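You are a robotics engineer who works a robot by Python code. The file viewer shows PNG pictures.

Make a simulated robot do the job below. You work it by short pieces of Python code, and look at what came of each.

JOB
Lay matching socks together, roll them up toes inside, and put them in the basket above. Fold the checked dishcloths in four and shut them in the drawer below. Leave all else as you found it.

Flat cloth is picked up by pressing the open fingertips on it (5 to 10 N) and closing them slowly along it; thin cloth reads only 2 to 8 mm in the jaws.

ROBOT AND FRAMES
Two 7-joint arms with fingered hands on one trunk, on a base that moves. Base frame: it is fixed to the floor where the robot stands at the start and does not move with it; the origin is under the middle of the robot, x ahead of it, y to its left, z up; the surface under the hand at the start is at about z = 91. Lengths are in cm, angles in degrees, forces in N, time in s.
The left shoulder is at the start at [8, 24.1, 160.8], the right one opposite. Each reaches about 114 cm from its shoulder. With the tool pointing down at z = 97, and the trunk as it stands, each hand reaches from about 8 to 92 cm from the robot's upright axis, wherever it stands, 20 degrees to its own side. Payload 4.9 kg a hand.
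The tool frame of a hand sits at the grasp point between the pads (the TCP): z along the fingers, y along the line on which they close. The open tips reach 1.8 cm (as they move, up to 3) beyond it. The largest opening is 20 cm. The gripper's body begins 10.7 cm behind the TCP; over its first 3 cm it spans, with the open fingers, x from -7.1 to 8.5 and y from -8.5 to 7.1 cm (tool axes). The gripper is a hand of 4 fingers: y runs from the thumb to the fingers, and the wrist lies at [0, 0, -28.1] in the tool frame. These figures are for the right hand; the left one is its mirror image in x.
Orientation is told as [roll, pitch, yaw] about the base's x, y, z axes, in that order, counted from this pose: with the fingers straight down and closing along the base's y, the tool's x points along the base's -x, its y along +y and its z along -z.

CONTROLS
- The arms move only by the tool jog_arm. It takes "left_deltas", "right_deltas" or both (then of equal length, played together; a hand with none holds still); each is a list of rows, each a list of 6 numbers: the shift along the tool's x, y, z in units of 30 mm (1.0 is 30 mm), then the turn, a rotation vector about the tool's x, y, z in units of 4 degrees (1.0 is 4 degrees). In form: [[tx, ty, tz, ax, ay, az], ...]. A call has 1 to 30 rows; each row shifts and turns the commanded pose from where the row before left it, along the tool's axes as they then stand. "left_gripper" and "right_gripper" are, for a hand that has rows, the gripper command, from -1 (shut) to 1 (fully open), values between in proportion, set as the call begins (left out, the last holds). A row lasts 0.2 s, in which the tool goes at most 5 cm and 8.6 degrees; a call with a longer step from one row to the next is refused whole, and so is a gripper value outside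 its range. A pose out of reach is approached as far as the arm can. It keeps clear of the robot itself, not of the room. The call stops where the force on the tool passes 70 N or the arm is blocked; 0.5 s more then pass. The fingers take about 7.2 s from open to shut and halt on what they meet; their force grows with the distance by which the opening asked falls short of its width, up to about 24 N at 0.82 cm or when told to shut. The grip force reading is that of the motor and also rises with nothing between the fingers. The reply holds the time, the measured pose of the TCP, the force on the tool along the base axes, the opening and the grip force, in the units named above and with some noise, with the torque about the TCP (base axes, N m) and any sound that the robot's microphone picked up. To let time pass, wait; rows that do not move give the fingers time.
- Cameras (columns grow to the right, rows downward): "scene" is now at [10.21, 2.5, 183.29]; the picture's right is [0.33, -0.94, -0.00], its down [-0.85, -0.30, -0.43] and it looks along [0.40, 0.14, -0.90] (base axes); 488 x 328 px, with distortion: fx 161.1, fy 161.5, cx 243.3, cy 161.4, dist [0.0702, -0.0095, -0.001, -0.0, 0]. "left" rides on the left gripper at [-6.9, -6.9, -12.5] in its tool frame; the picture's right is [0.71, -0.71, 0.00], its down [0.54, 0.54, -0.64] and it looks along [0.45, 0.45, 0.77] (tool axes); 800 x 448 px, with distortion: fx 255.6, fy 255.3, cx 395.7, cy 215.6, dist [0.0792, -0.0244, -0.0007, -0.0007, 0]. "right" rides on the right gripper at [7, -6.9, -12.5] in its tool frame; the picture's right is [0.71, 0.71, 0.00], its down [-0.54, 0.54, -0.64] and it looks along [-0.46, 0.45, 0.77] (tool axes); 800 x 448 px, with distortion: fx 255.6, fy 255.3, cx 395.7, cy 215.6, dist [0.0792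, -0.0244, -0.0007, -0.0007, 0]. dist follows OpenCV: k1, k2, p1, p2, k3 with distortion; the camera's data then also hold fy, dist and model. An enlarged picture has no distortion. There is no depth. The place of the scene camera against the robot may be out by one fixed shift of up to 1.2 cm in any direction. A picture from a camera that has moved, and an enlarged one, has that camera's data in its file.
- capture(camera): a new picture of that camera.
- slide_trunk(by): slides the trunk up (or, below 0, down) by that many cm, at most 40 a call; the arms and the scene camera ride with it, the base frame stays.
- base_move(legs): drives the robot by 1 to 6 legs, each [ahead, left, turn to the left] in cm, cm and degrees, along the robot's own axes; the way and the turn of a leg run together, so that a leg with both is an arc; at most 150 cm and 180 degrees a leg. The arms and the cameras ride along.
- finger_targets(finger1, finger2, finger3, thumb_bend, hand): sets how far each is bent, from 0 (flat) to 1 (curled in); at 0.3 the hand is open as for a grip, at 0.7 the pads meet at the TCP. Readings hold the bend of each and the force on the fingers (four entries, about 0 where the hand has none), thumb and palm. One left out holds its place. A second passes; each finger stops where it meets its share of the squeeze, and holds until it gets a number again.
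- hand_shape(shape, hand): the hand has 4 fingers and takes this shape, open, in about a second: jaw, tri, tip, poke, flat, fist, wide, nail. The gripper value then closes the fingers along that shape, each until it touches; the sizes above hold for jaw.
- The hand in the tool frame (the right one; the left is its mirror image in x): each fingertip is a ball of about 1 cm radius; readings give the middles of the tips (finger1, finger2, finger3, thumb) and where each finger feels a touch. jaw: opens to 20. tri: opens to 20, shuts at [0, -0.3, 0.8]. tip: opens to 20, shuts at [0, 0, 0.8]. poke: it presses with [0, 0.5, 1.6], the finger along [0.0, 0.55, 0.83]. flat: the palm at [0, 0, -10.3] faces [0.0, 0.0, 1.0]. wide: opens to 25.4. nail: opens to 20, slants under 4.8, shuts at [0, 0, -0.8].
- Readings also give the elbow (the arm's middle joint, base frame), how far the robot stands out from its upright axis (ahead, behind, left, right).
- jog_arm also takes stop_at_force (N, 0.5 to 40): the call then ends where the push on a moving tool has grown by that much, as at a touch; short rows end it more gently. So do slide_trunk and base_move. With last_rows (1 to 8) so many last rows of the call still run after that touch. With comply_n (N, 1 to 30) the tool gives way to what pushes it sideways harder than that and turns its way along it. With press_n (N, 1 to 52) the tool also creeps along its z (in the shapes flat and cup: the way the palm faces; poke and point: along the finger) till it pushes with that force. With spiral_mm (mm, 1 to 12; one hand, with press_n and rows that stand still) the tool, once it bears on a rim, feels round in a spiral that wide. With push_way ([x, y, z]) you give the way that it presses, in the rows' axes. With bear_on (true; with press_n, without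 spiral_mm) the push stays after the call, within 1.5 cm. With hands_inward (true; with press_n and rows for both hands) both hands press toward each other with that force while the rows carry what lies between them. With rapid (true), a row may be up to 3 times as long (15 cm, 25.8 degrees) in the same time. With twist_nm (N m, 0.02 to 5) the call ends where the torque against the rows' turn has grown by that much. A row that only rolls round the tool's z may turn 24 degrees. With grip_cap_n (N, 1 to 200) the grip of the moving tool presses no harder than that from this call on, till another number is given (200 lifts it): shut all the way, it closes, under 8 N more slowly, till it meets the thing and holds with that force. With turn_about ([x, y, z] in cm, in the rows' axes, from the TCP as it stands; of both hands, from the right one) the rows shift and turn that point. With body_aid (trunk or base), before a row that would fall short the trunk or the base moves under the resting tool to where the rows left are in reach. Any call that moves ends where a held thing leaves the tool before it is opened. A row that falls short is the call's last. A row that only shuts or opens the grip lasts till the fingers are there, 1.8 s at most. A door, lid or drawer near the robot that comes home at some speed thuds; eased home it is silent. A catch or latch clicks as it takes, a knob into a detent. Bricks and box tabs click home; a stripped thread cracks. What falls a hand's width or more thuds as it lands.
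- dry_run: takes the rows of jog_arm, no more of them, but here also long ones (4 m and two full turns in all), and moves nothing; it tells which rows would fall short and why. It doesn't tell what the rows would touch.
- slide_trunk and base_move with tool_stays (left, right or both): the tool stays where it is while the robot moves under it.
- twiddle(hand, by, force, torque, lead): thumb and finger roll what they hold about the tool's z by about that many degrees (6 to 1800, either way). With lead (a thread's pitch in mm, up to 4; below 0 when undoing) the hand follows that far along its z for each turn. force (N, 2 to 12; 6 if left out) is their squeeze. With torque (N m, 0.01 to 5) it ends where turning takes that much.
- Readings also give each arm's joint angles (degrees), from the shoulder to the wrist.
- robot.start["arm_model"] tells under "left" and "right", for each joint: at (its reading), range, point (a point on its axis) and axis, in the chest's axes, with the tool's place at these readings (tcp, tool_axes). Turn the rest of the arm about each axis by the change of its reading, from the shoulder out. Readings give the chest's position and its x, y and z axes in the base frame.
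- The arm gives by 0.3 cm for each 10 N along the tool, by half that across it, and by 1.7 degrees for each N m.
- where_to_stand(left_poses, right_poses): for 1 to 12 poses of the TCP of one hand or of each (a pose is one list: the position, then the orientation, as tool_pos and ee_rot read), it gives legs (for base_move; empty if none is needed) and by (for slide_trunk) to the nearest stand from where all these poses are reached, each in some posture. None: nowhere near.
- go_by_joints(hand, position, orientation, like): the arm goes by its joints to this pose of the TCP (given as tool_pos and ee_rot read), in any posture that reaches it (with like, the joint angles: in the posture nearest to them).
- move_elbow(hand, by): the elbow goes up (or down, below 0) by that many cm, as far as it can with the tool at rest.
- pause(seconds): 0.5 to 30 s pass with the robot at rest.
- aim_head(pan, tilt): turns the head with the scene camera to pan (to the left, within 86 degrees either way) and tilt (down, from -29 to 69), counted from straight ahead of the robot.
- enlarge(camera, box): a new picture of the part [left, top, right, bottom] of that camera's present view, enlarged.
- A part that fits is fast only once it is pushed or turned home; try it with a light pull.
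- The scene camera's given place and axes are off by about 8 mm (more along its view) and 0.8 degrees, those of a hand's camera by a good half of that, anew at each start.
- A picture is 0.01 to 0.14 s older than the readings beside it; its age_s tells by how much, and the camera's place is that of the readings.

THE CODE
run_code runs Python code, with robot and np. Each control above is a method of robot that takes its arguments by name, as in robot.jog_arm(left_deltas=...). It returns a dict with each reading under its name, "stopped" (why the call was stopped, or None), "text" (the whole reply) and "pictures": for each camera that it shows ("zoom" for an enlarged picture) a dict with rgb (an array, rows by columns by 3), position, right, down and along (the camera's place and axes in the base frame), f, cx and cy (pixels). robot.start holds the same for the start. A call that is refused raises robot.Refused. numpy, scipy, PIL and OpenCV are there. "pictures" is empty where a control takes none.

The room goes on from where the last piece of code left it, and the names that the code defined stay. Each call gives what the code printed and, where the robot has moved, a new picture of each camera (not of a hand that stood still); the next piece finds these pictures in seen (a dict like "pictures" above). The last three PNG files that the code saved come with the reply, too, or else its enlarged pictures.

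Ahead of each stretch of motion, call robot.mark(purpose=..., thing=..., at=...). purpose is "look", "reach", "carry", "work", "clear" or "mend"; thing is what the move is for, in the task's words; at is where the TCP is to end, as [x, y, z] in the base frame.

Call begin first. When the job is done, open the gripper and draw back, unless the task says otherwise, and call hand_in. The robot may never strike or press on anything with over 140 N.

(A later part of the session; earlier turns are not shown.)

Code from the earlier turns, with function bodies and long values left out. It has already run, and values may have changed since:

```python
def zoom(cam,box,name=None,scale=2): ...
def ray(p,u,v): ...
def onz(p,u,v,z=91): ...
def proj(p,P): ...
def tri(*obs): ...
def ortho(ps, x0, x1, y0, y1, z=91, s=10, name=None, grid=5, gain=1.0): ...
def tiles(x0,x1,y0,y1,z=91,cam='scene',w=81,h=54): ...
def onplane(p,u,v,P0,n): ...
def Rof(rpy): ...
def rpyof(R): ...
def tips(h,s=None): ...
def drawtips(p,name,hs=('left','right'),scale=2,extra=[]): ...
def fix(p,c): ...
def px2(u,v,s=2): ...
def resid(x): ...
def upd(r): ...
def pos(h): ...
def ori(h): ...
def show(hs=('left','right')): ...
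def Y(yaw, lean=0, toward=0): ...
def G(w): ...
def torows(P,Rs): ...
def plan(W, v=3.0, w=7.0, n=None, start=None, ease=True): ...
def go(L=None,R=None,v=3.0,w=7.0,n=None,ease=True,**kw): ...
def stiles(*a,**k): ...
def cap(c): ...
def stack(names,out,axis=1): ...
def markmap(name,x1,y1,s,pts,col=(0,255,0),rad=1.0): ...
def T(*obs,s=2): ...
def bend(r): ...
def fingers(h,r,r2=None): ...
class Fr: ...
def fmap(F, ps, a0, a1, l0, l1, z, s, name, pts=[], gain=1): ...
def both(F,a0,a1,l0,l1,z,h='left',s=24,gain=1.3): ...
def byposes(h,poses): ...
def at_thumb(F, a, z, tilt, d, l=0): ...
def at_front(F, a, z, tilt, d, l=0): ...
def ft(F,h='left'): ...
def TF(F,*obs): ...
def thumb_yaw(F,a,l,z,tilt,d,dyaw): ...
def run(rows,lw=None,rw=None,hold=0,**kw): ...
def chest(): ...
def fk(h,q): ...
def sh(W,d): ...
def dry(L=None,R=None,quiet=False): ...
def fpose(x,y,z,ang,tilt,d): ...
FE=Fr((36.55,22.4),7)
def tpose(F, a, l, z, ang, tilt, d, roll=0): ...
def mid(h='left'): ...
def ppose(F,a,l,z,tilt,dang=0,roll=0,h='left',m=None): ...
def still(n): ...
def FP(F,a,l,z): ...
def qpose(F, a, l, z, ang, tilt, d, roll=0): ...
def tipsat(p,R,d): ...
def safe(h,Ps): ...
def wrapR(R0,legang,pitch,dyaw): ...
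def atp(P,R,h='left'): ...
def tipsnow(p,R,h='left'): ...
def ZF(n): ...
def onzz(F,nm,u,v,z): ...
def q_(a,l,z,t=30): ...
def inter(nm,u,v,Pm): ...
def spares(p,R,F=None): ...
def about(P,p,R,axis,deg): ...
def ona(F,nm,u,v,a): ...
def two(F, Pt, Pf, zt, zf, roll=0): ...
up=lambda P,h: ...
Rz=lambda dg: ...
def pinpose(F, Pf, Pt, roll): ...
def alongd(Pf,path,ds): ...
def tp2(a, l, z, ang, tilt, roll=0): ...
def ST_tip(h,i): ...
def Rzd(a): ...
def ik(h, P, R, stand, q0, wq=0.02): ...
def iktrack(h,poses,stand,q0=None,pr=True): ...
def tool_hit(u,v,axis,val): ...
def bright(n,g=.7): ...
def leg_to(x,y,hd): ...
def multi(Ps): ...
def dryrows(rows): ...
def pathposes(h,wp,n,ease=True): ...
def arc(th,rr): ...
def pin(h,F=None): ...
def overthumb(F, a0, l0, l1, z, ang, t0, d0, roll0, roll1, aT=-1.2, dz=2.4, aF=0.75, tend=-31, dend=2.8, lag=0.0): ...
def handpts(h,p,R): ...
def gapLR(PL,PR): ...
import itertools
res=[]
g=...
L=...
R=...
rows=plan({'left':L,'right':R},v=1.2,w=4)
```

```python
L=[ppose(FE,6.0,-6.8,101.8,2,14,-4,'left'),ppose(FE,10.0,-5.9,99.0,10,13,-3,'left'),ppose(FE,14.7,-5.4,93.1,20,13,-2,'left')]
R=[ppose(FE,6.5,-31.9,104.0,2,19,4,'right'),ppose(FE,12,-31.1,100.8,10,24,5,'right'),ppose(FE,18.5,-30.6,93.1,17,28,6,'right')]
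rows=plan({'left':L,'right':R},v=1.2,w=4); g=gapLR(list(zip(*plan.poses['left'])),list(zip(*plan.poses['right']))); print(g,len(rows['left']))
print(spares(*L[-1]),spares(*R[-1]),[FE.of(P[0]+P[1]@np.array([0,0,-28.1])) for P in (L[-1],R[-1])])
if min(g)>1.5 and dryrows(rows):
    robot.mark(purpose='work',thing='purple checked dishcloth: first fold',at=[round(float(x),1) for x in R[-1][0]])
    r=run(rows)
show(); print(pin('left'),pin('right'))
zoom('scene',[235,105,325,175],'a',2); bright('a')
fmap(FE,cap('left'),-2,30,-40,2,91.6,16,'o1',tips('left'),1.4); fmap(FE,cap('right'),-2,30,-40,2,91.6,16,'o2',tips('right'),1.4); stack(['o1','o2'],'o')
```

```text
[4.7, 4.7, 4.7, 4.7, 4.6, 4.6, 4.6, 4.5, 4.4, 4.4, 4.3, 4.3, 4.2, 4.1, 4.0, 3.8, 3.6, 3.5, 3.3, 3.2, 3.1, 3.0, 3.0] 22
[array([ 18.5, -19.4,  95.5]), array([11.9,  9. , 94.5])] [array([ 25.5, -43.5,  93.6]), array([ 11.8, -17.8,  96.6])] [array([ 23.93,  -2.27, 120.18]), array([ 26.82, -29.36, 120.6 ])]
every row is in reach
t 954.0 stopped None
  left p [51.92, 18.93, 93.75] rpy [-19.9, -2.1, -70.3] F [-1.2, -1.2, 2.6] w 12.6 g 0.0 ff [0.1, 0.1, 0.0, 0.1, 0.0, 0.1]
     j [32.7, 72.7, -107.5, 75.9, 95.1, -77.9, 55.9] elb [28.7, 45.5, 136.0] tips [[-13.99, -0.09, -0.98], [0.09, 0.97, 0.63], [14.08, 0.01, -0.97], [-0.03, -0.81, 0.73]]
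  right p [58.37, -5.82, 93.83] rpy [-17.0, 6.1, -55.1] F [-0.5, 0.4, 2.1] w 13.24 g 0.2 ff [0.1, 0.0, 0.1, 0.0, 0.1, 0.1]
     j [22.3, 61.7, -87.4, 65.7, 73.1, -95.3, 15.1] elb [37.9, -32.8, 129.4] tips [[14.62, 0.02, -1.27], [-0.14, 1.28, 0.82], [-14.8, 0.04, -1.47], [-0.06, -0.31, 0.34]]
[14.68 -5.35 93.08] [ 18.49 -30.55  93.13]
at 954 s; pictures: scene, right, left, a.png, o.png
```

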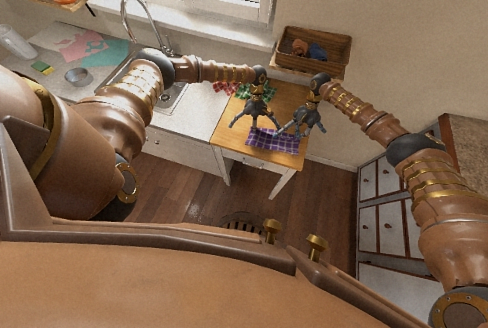

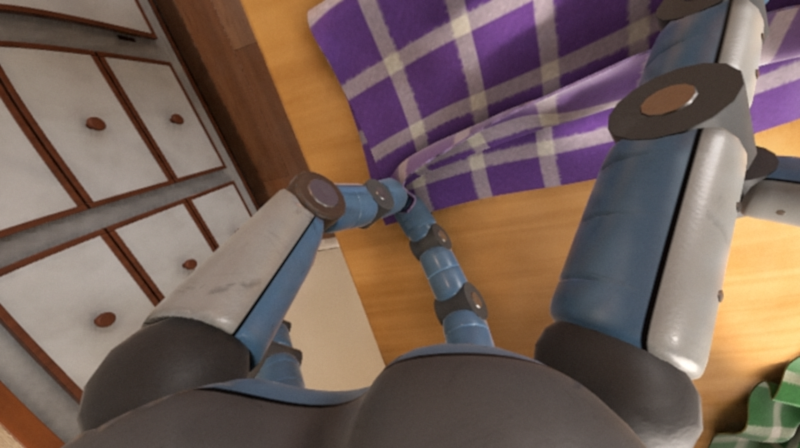

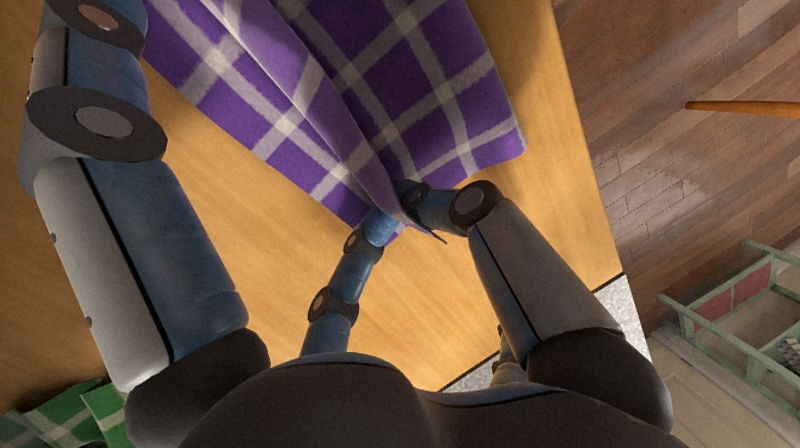

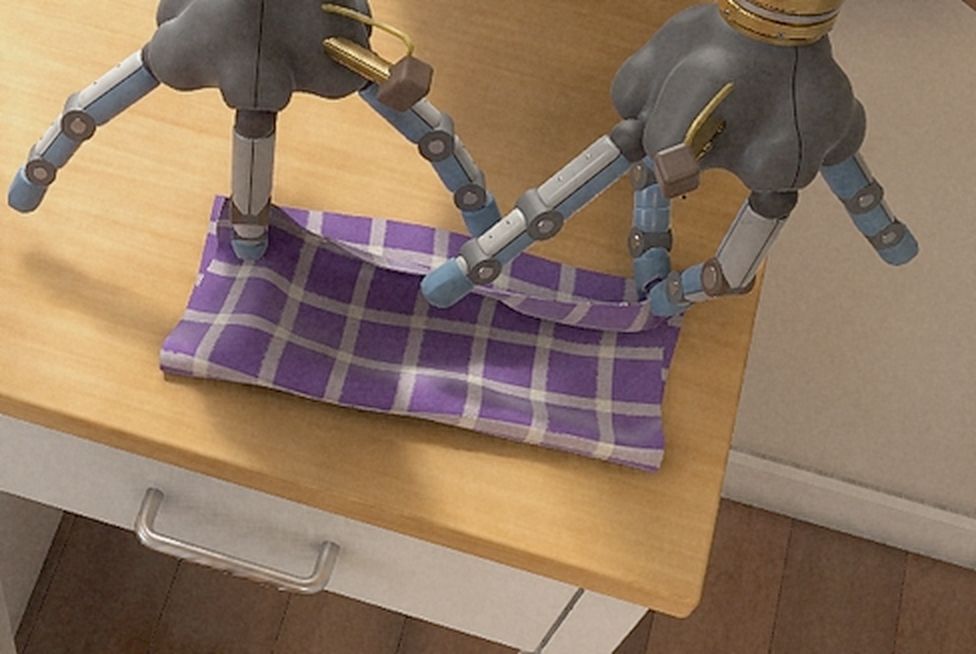

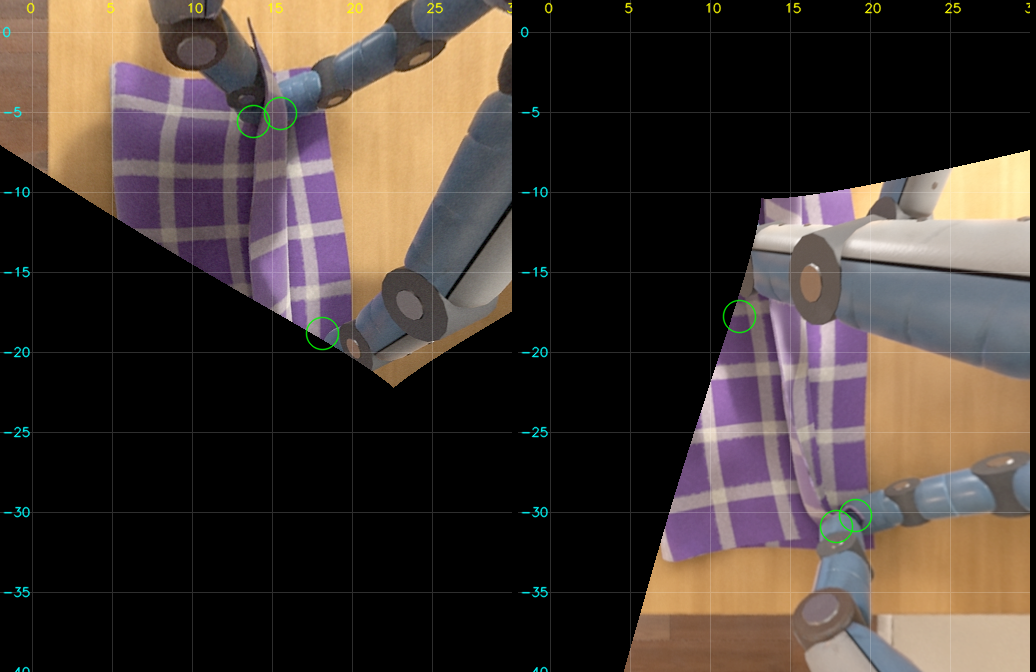

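```python
def relposes(h,F,ang,t0,t1,roll,da,z1,n=7,d1=6.0,lift=[(0,.5),(0,1.5),(0,3.0),(0,4.5),(0,5.3)]):
    th=F.of(tips(h)[3]); d0=np.linalg.norm(tips(h)[1]-tips(h)[3]); Ps=[]; hd=np.radians(ang-F.ang)
    for k in range(1,n+1):
        s=k/n; d=min(d1,d0+0.556*k); t=t0+(t1-t0)*min(1,s*1.3)
        Ps.append(tpose(F,th[0]+da*s*np.cos(hd),th[1]+da*s*np.sin(hd),th[2]+(z1-th[2])*s,ang,t,d,roll))
    for b,z in lift: Ps.append((Ps[n-1][0]+F.u*b+[0,0,z],Ps[n-1][1]))
    print(h,'F z',[round(float((p+R@np.array([0,min(d1,d0+0.556*(k+1))/2,.8]))[2]),2) for k,(p,R) in enumerate(Ps[:n])])
    return Ps
Pl=relposes('left',FE,20,20,-3,-2,1.2,93.1)
Pr=relposes('right',FE,35,17,-3,6,0.6,93.1)
print(gapLR(Pl,Pr))
rows=multi({'left':Pl,'right':Pr})
robot.mark(purpose='clear',thing='purple checked dishcloth, folded once',at=[round(float(x),1) for x in Pr[-1][0]])
r=run(rows,lw=4.1,rw=4.1)
show()
zoom('scene',[235,105,325,175],'a',2); bright('a')
fmap(FE,cap('left'),-2,30,-40,2,91.6,16,'o1',tips('left'),1.4); fmap(FE,cap('right'),-2,30,-40,2,91.6,16,'o2',tips('right'),1.4); stack(['o1','o2'],'o')
```

```text
left F z [92.67, 92.7, 92.81, 93.0, 93.28, 93.4, 93.4]
right F z [93.01, 92.99, 93.04, 93.17, 93.36, 93.43, 93.39]
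[2.8, 2.9, 3.0, 3.1, 3.1, 3.1, 3.2, 3.2, 3.2, 3.2, 3.2, 3.2]
left rows 12 max step 1.5 cm 4.3 deg
right rows 12 max step 1.5 cm 3.7 deg
t 956.9 stopped None
  left p [54.71, 19.94, 99.4] rpy [2.9, -2.1, -70.1] F [-1.3, -1.3, 1.0] w 4.26 g 0.2 ff [0.0, 0.1, 0.0, 0.1, 0.0, 0.0]
     j [38.4, 81.0, -110.6, 97.0, 75.2, -68.2, 76.7] elb [27.3, 50.1, 142.0] tips [[-14.62, 0.01, -1.39], [-0.02, 3.11, 0.75], [14.54, -0.02, -1.25], [0.05, -3.14, 0.83]]
  right p [60.92, -4.27, 99.39] rpy [2.9, 5.9, -54.7] F [0.7, -0.5, -0.8] w 4.05 g 0.1 ff [0.0, 0.1, 0.0, 0.0, 0.0, 0.0]
     j [33.9, 61.1, -86.9, 86.1, 65.1, -85.7, 22.3] elb [35.5, -40.5, 129.1] tips [[14.25, -0.02, -1.17], [-0.06, 3.01, 0.81], [-14.65, 0.01, -1.33], [0.06, -3.02, 0.81]]
at 957 s; pictures: scene, right, left, a.png, o.png
```

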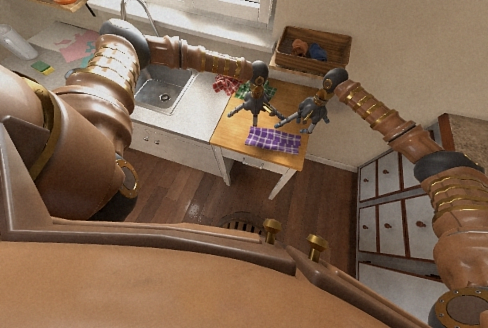

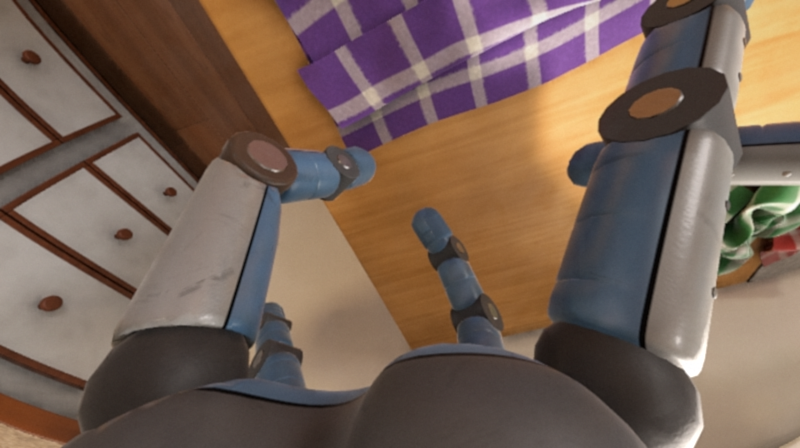

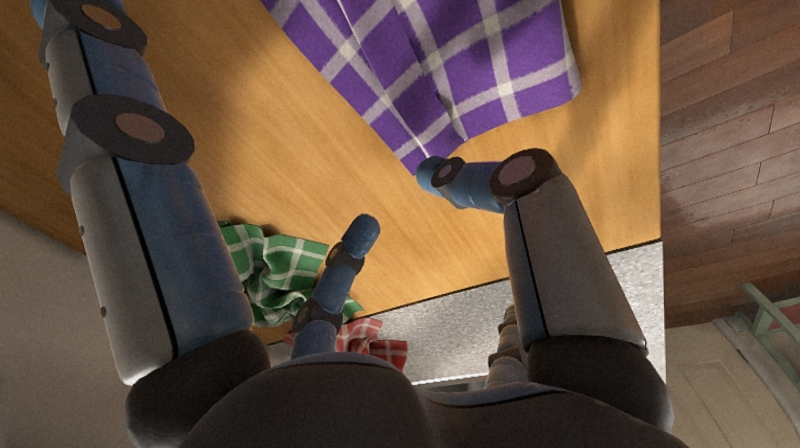

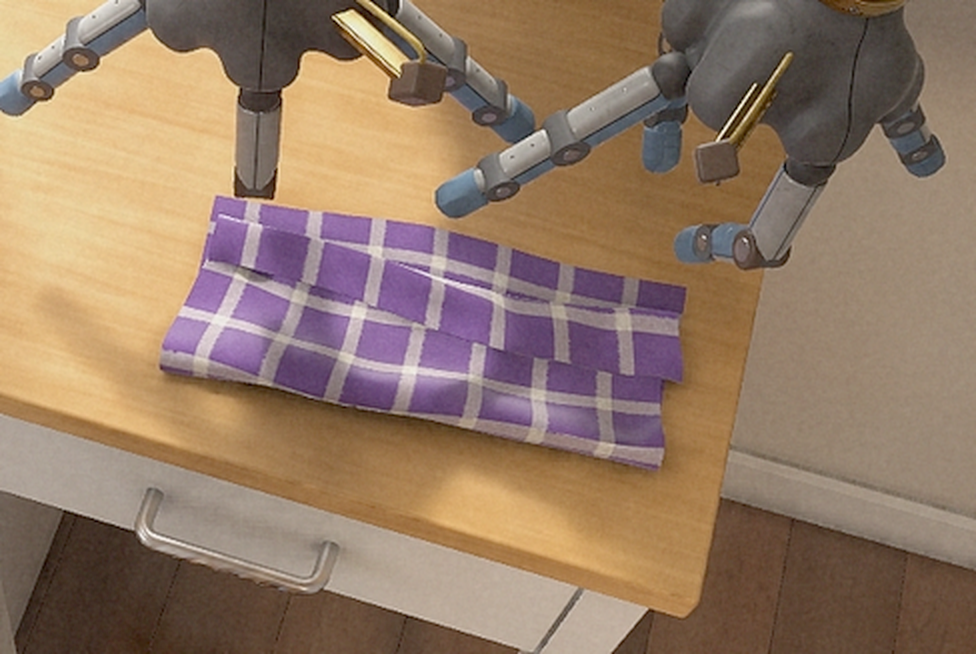

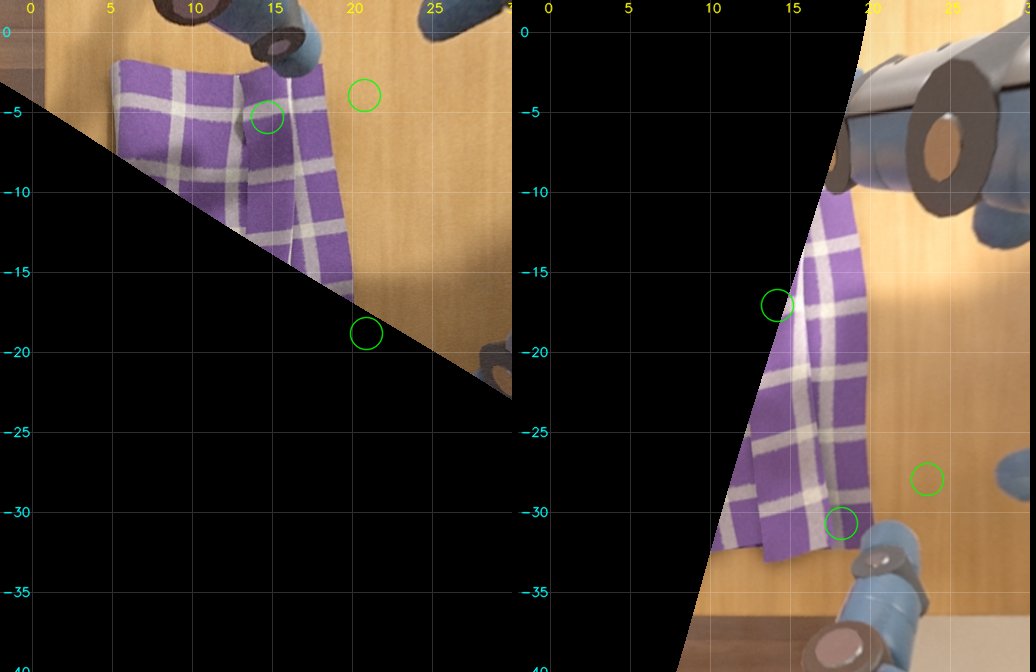

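```python
zoom('scene',[244,122,304,162],'a',3); bright('a',.75)
zoom('left',[300,20,600,190],'b',2); bright('b',.7)
zoom('right',[270,0,570,170],'c',2); bright('c',.7)
```

```text
at 957 s; pictures: a.png, b.png, c.png
```

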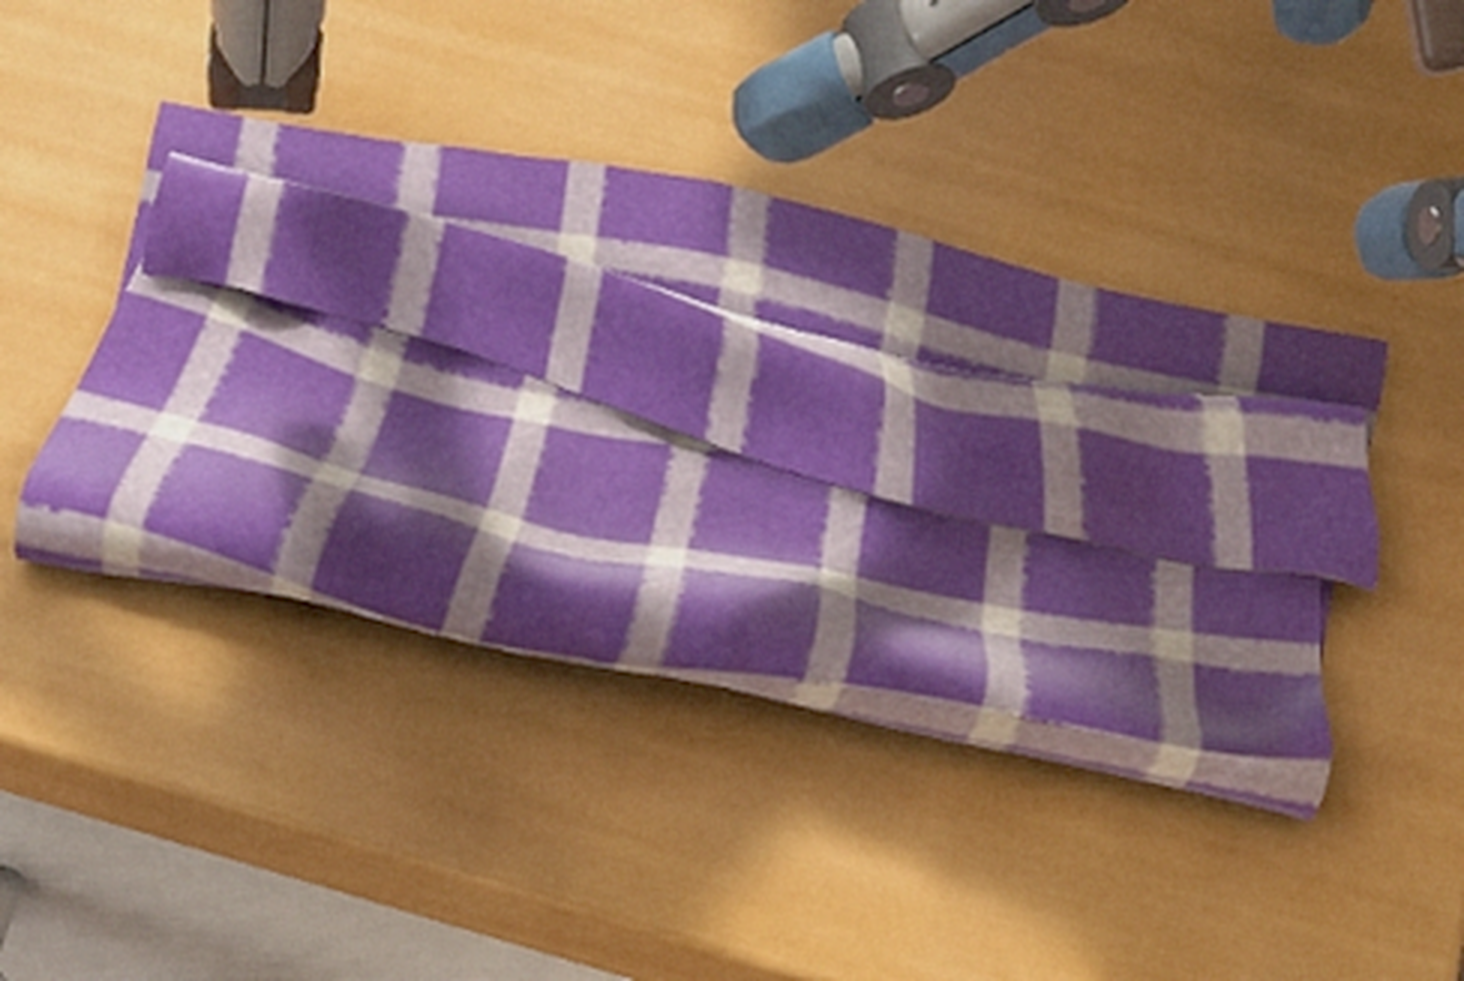

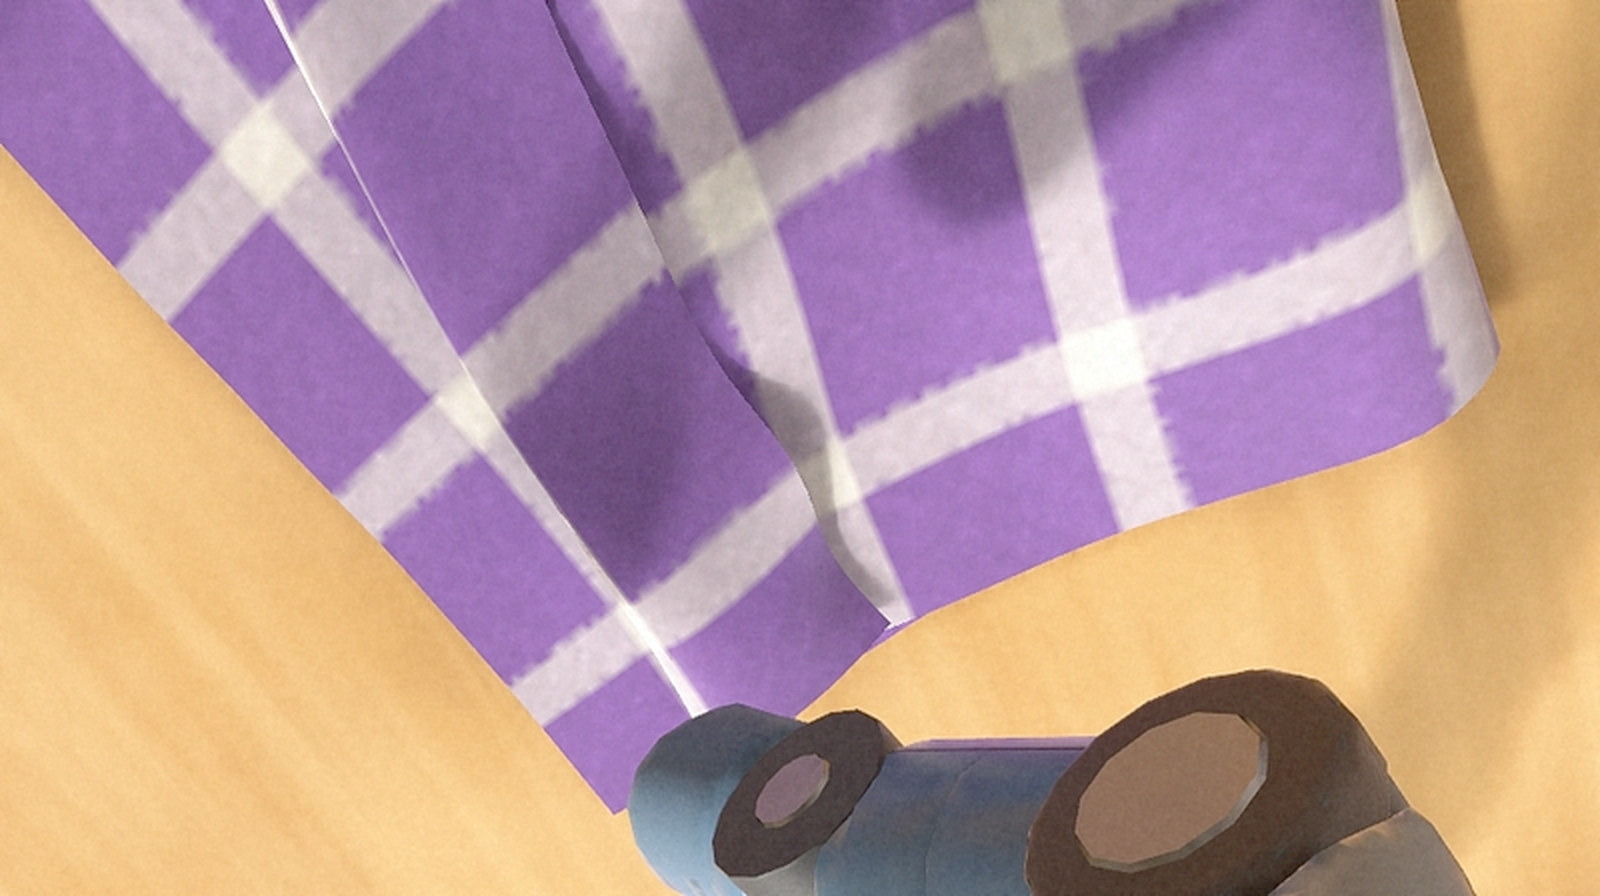

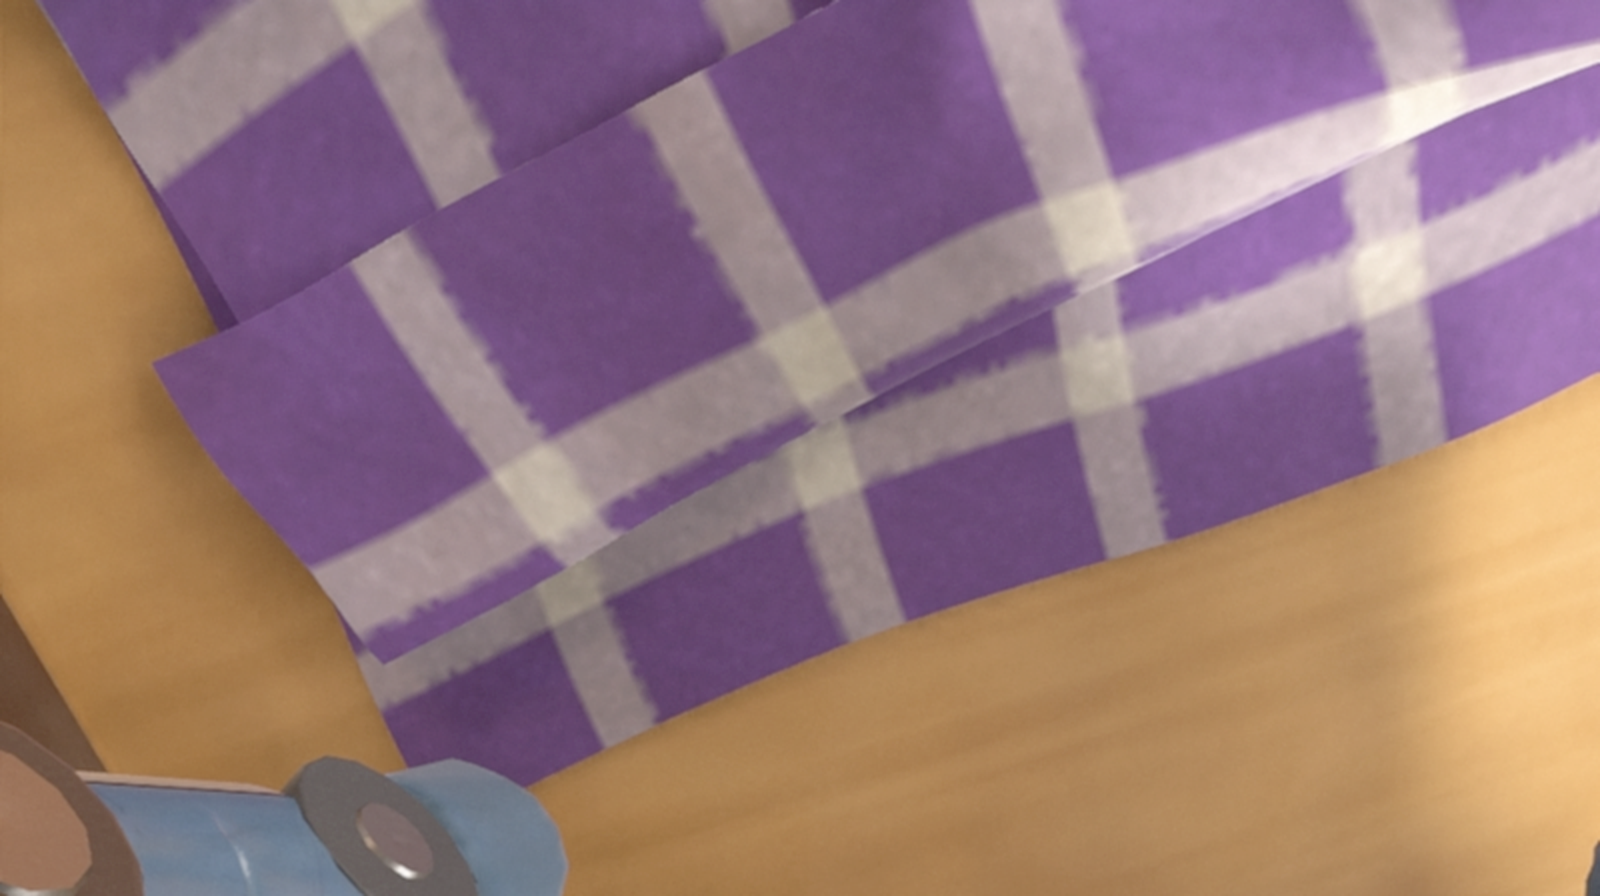

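```python
for nm,s,c in [('corner',(1378,587),(153,363)),('x11',(1222,435),(550,495)),('x21',(1055,405),(820,360)),('x31',(897,375),(1092,228)),('e1',(1236,567),(380,248)),('e2',(1067,537),(668,88)),('ref',(1068,365),(825,472)),('ref2',(905,327),(1097,378)),('refedge',(1245,318),(630,735))]:
    print(nm,TF(FE,('a',*s),('c',*c)))
for nm,s,c in [('corner',(140,273),(890,625)),('e1',(245,290),(803,490)),('f1',(265,178),(640,622)),('e2',(403,333),(655,235)),('ref',(580,248),(265,158)),('refc',(163,102),(617,813)),('top x',(175,430),(1100,362)),('top x2',(385,368),(725,205))]:
    print(nm,TF(FE,('a',*s),('b',*c)))
```

```text
corner (array([ 11.39, -40.8 ,  92.3 ]), [7.89, 7.89])
x11 (array([  9.81, -33.79, 104.73]), [6.51, 6.51])
x21 (array([  9.66, -30.9 , 104.67]), [5.23, 5.23])
x31 (array([ 10.39, -27.92, 102.42]), [4.19, 4.19])
e1 (array([  9.78, -36.12,  96.46]), [7.29, 7.29])
e2 (array([  8.87, -32.  ,  98.62]), [6.29, 6.29])
ref (array([  9.56, -30.89, 106.86]), [4.9, 4.9])
ref2 (array([ 10.86, -28.01, 104.  ]), [3.77, 3.77])
refedge (array([  6.38, -31.9 , 115.53]), [5.49, 5.49])
corner (array([11.87, -4.26, 90.36]), [2.21, 2.21])
e1 (array([12.04, -7.58, 91.01]), [2.69, 2.69])
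f1 (array([14.2 , -7.91, 94.76]), [2.15, 2.15])
e2 (array([ 12.55, -12.28,  89.83]), [3.59, 3.59])
ref (array([ 16.75, -16.6 ,  90.75]), [4.28, 4.28])
refc (array([16.36, -4.32, 93.88]), [1.33, 1.33])
top x (array([ 7.63, -6.15, 87.58]), [3.0, 3.0])
top x2 (array([ 11.63, -11.96,  88.68]), [3.65, 3.65])
at 957 s; pictures: none, as the robot has not moved
```

```python
k=2/3
for nm,s,c in [('corner',(1378,587),(153,363)),('x11',(1222,435),(550,495)),('x21',(1055,405),(820,360)),('x31',(897,375),(1092,228)),('e1',(1236,567),(380,248)),('e2',(1067,537),(668,88)),('ref',(1068,365),(825,472)),('ref2',(905,327),(1097,378)),('refedge',(1245,318),(630,735))]:
    print(nm,TF(FE,('a',s[0]*k,s[1]*k),('c',*c)))
for nm,s,c in [('corner',(140,273),(890,625)),('e1',(245,290),(803,490)),('f1',(265,178),(640,622)),('e2',(403,333),(655,235)),('ref',(580,248),(265,158)),('refc',(163,102),(617,813)),('top x',(175,430),(1100,362)),('top x2',(385,368),(725,205))]:
    print(nm,TF(FE,('a',s[0]*k,s[1]*k),('b',*c)))
```

```text
corner (array([ 13.41, -33.2 ,  91.56]), [0.05, 0.05])
x11 (array([ 16.5 , -28.99,  91.36]), [0.08, 0.08])
x21 (array([ 15.97, -25.04,  91.57]), [0.11, 0.11])
x31 (array([ 15.57, -21.33,  91.64]), [0.1, 0.1])
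e1 (array([ 13.14, -30.02,  91.22]), [0.07, 0.07])
e2 (array([ 12.64, -26.09,  91.34]), [0.09, 0.09])
ref (array([ 17.49, -25.18,  91.08]), [0.07, 0.07])
ref2 (array([ 17.51, -21.23,  90.9 ]), [0.13, 0.13])
refedge (array([ 20.45, -29.02,  90.63]), [0.05, 0.05])
corner (array([12.74, -3.22, 91.79]), [0.4, 0.4])
e1 (array([13.04, -5.7 , 91.79]), [0.42, 0.42])
f1 (array([15.72, -5.41, 92.59]), [0.37, 0.37])
e2 (array([13.43, -9.47, 91.07]), [0.47, 0.47])
ref (array([ 17.63, -12.82,  90.13]), [0.47, 0.47])
refc (array([17.76, -2.33, 91.73]), [0.37, 0.37])
top x (array([ 9.03, -5.15, 91.38]), [0.48, 0.48])
top x2 (array([12.51, -9.29, 90.82]), [0.5, 0.5])
at 957 s; pictures: none, as the robot has not moved
```

```python
def strokepose(F,a,l,zt,zf,ang,d,roll): return tpose(F,a,l,zt,ang,-np.degrees(np.arcsin((zf-zt)/d)),d,roll)
TL=(8.6,-6.5); TR=(8.6,-31.1); d0=3.25
L=[strokepose(FE,*TL,95.5,95.7,22,d0,-3),strokepose(FE,*TL,93.2,93.4,22,d0,-3)]
R=[strokepose(FE,*TR,95.5,95.7,22,d0,3),strokepose(FE,*TR,93.2,93.4,22,d0,3)]
rows=plan({'left':L,'right':R},v=1.4,w=4); PL_=list(zip(*plan.poses['left']))[1:]; PR_=list(zip(*plan.poses['right']))[1:]
for z in (92.8,92.45,92.25,92.2,92.2):
    PL_.append(strokepose(FE,*TL,z,z+.2,22,d0,-3)); PR_.append(strokepose(FE,*TR,z,z+.2,22,d0,3))
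g=gapLR(PL_,PR_); print(g)
rows=multi({'left':PL_,'right':PR_})
if min(g)>1.5:
    robot.mark(purpose='mend',thing='purple checked dishcloth: smooth out the turned-back rim',at=[round(float(x),1) for x in PR_[-1][0]])
    r=run(rows,lw=1.35,rw=1.35)
show(); ft(FE,'left'); ft(FE,'right')
zoom('scene',[244,118,304,158],'a',2); bright('a',.75)
zoom('left',[290,110,510,260],'b',1); bright('b',.7)
zoom('right',[290,110,510,260],'c',1); bright('c',.7)
```

```text
[3.3, 3.4, 3.7, 3.9, 4.0, 4.1, 4.2, 4.1, 4.0, 3.8, 3.8, 3.8, 3.8, 3.8, 3.8, 3.8, 3.8, 3.8]
left rows 18 max step 1.4 cm 0.3 deg
right rows 18 max step 1.9 cm 1.6 deg
t 960.7 stopped None
  left p [47.29, 17.56, 93.15] rpy [3.4, -2.6, -67.7] F [-1.3, -0.3, 1.6] w 1.35 g 0.1 ff [0.0, 0.0, 0.0, 0.0, 0.0, 0.0]
     j [40.7, 76.0, -116.9, 104.7, 64.3, -65.9, 89.1] elb [25.3, 50.8, 137.79] tips [[-14.62, 0.01, -1.39], [-0.05, 1.57, 0.8], [14.54, -0.02, -1.25], [-0.02, -1.56, 0.79]]
  right p [50.3, -6.84, 93.25] rpy [3.5, 3.0, -68.0] F [0.9, -1.2, 7.2] w 1.23 g 0.2 ff [0.1, 0.1, 0.1, 0.0, 0.0, 0.0]
     j [45.8, 52.7, -97.9, 102.7, 51.5, -86.8, 43.6] elb [28.6, -45.2, 122.9] tips [[14.52, 0.09, -1.31], [0.0, 1.59, 0.79], [-14.65, 0.01, -1.33], [-0.01, -1.47, 0.72]]
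front,rear: [array([11.65, -5.77, 92.45]), array([ 8.63, -6.57, 92.27])]
front,rear: [array([ 11.65, -30.24,  92.56]), array([  8.7 , -31.03,  92.44])]
at 961 s; pictures: scene, right, left, a.png, b.png, c.png
```

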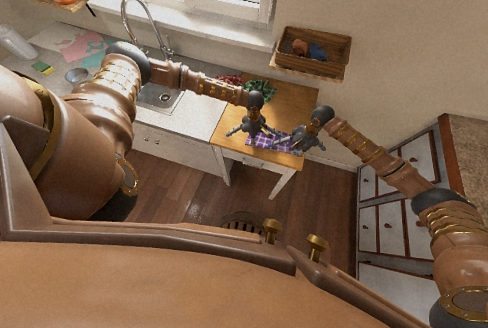

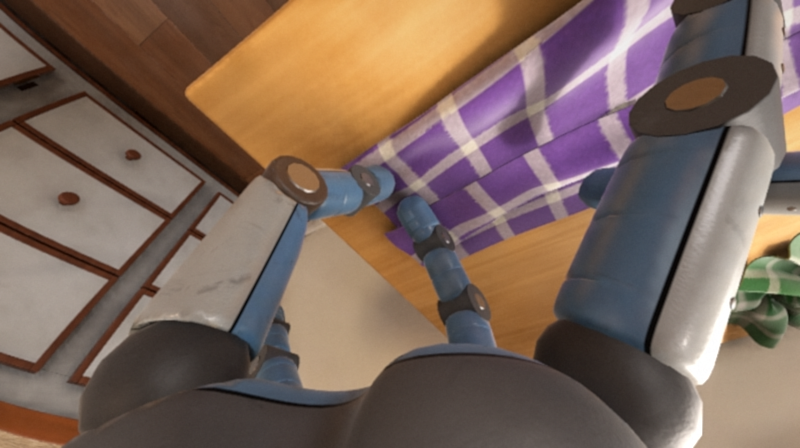

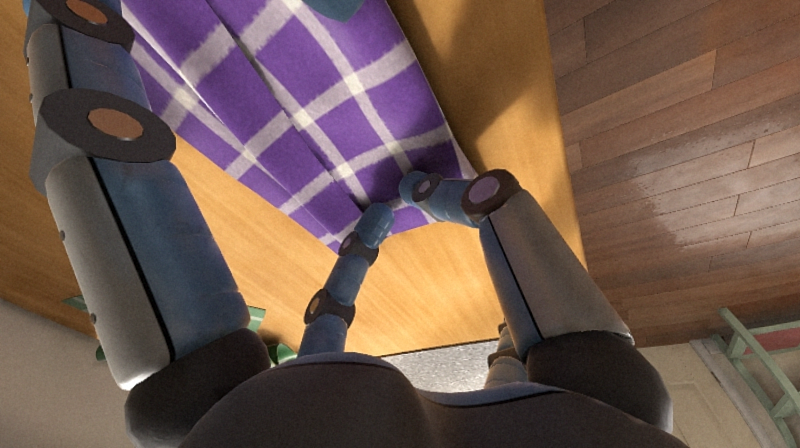

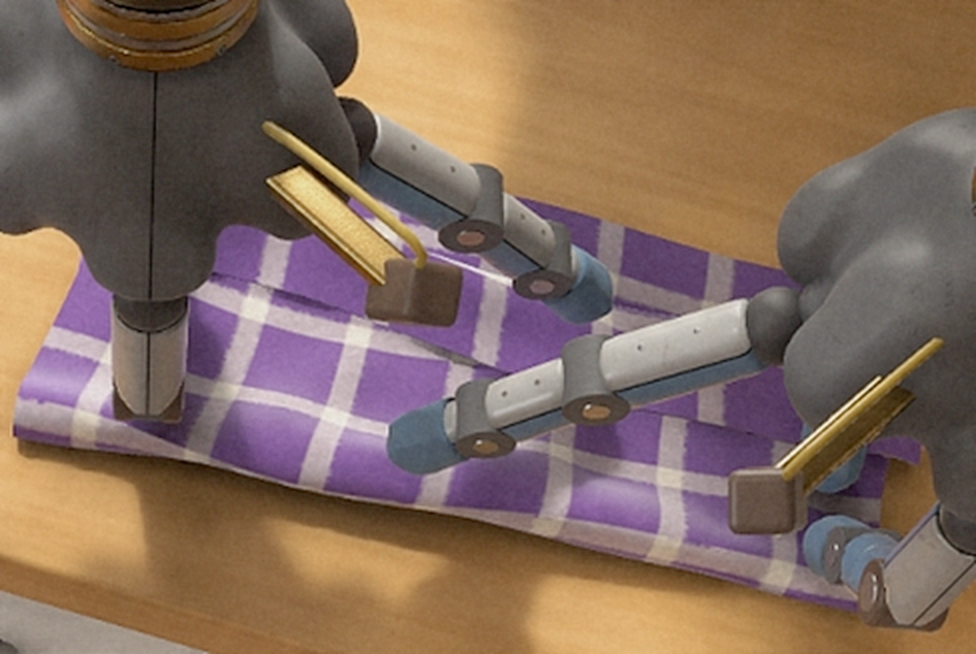

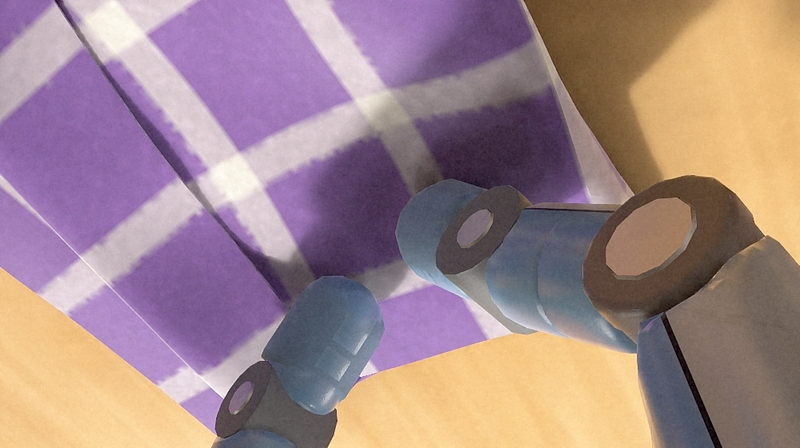

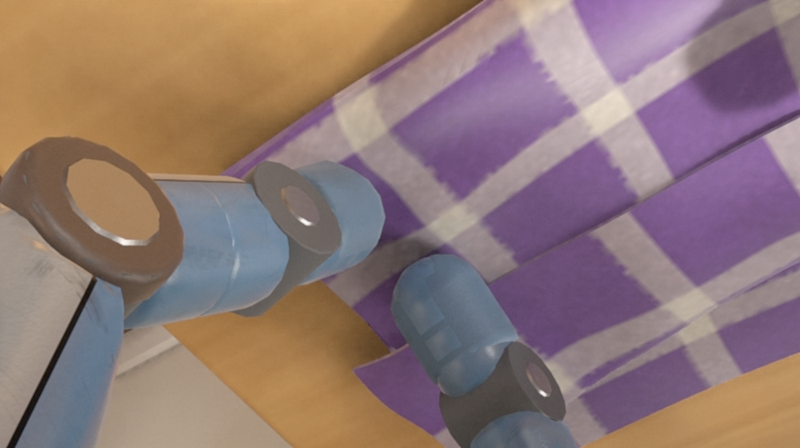

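```python
def strokerows(h,F,ang,roll,d1,n,dzt=0,gap=0.12):
    th=F.of(tips(h)[3]); d0=np.linalg.norm(tips(h)[1]-tips(h)[3])
    return [strokepose(F,th[0],th[1],th[2]+dzt,th[2]+dzt+gap,ang,min(d1,d0+0.556*k),roll) for k in range(1,n+1)]
PL_=strokerows('left',FE,22,-3,7.0,8,-0.15,0.15); PR_=strokerows('right',FE,22,3,7.0,8,0,0.1)
r=run(multi({'left':PL_,'right':PR_}),lw=5.1,rw=5.1)
show(); ft(FE,'left'); ft(FE,'right')
zoom('scene',[244,118,304,158],'a',2); bright('a',.75)
zoom('left',[270,130,490,280],'b',1); bright('b',.7)
zoom('right',[310,130,530,280],'c',1); bright('c',.7)
```

```text
left rows 8 max step 0.3 cm 1.2 deg
right rows 8 max step 0.4 cm 1.9 deg
t 962.8 stopped None
  left p [49.17, 18.27, 92.97] rpy [1.6, -3.2, -68.0] F [-1.7, -1.3, 0.4] w 2.74 g 7.9 ff [0.0, 0.1, 0.2, 0.0, 0.0, 0.1]
     j [40.1, 76.2, -116.0, 100.5, 68.7, -64.6, 83.7] elb [25.7, 50.5, 138.1] tips [[-12.45, 0.01, 0.22], [0.02, 0.96, 0.18], [12.37, 0.01, 0.26], [0.02, -1.99, 0.38]]
  right p [52.2, -6.07, 93.18] rpy [0.8, 2.9, -68.2] F [-0.4, -0.3, 3.0] w 5.07 g 0.1 ff [0.0, 0.0, 0.1, 0.1, 0.0, 0.1]
     j [41.4, 54.0, -95.2, 97.2, 55.1, -87.3, 42.1] elb [30.7, -43.2, 124.0] tips [[14.52, 0.09, -1.31], [-0.02, 3.46, 0.84], [-14.65, 0.01, -1.33], [0.02, -3.42, 0.75]]
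front,rear: [array([12.95, -5.38, 92.82]), array([10.11, -6.15, 92.53])]
front,rear: [array([ 15.41, -29.26,  92.39]), array([  8.75, -30.98,  92.38])]
at 964 s; pictures: scene, right, left, a.png, b.png, c.png
```

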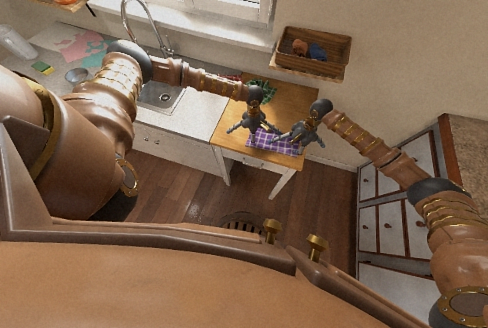

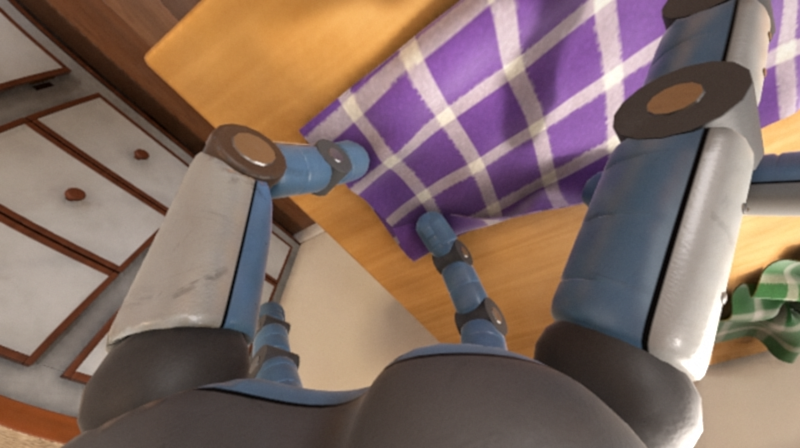

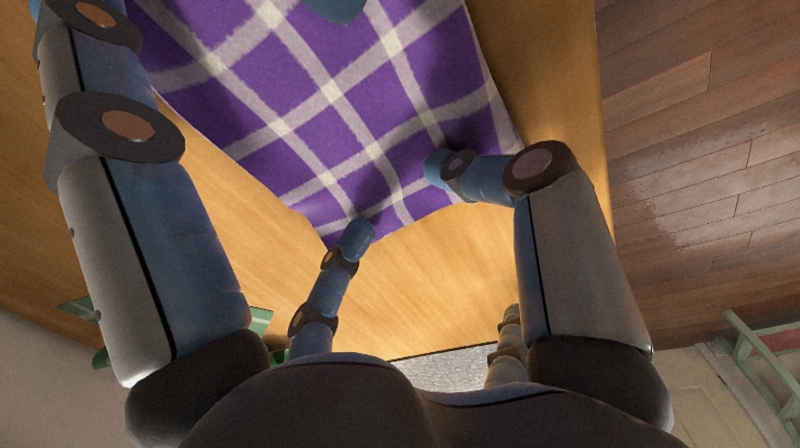

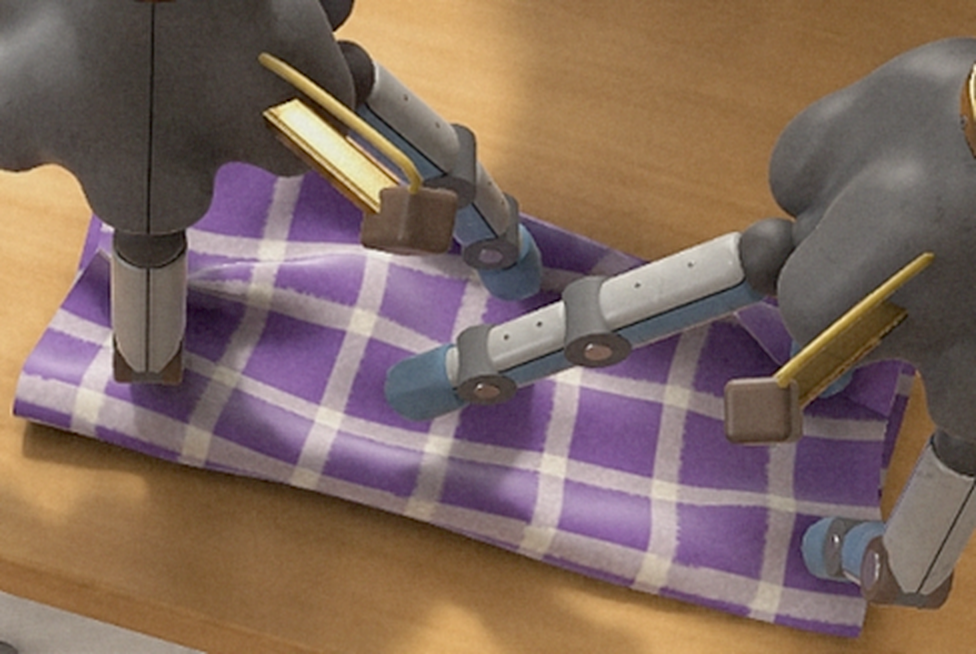

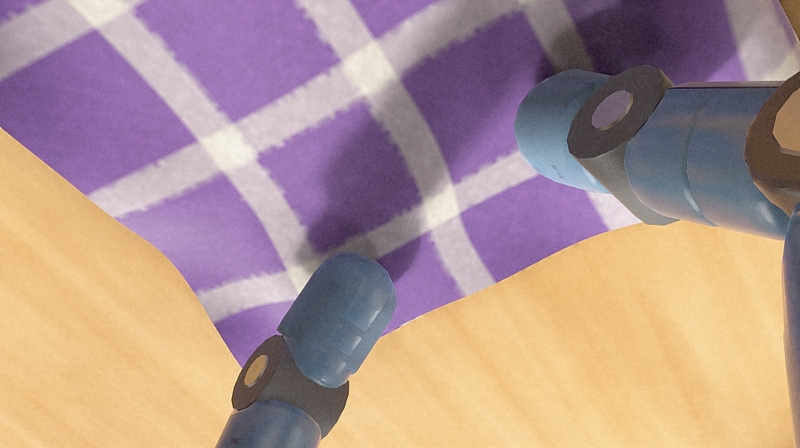

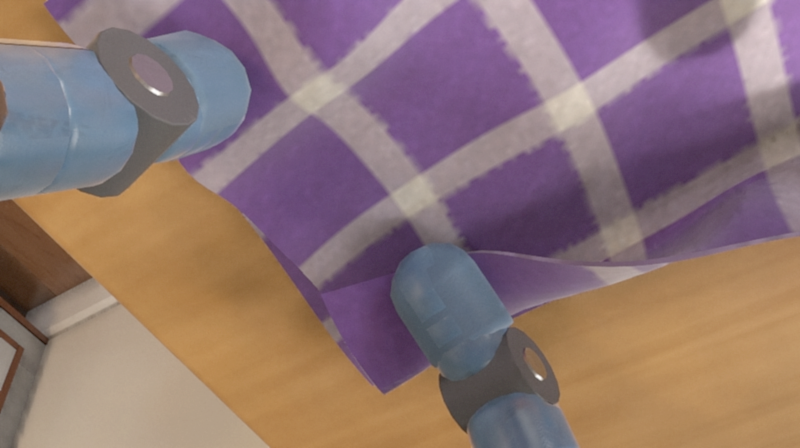

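```python
r=robot.capture(camera='left'); print([k for k in r.keys()]); upd(r); show(); ft(FE,'left'); ft(FE,'right')
fmap(FE,cap('left'),-2,30,-40,2,91.6,16,'o1',tips('left'),1.4); fmap(FE,cap('right'),-2,30,-40,2,91.6,16,'o2',tips('right'),1.4); stack(['o1','o2'],'o')
```

```text
['stopped', 'text', 'taken', 'pictures']
t 962.8 stopped None
  left p [49.17, 18.27, 92.97] rpy [1.6, -3.2, -68.0] F [-1.7, -1.3, 0.4] w 2.74 g 7.9 ff [0.0, 0.1, 0.2, 0.0, 0.0, 0.1]
     j [40.1, 76.2, -116.0, 100.5, 68.7, -64.6, 83.7] elb [25.7, 50.5, 138.1] tips [[-12.45, 0.01, 0.22], [0.02, 0.96, 0.18], [12.37, 0.01, 0.26], [0.02, -1.99, 0.38]]
  right p [52.2, -6.07, 93.18] rpy [0.8, 2.9, -68.2] F [-0.4, -0.3, 3.0] w 5.07 g 0.1 ff [0.0, 0.0, 0.1, 0.1, 0.0, 0.1]
     j [41.4, 54.0, -95.2, 97.2, 55.1, -87.3, 42.1] elb [30.7, -43.2, 124.0] tips [[14.52, 0.09, -1.31], [-0.02, 3.46, 0.84], [-14.65, 0.01, -1.33], [0.02, -3.42, 0.75]]
front,rear: [array([12.95, -5.38, 92.82]), array([10.11, -6.15, 92.53])]
front,rear: [array([ 15.41, -29.26,  92.39]), array([  8.75, -30.98,  92.38])]
at 964 s; pictures: o.png
```

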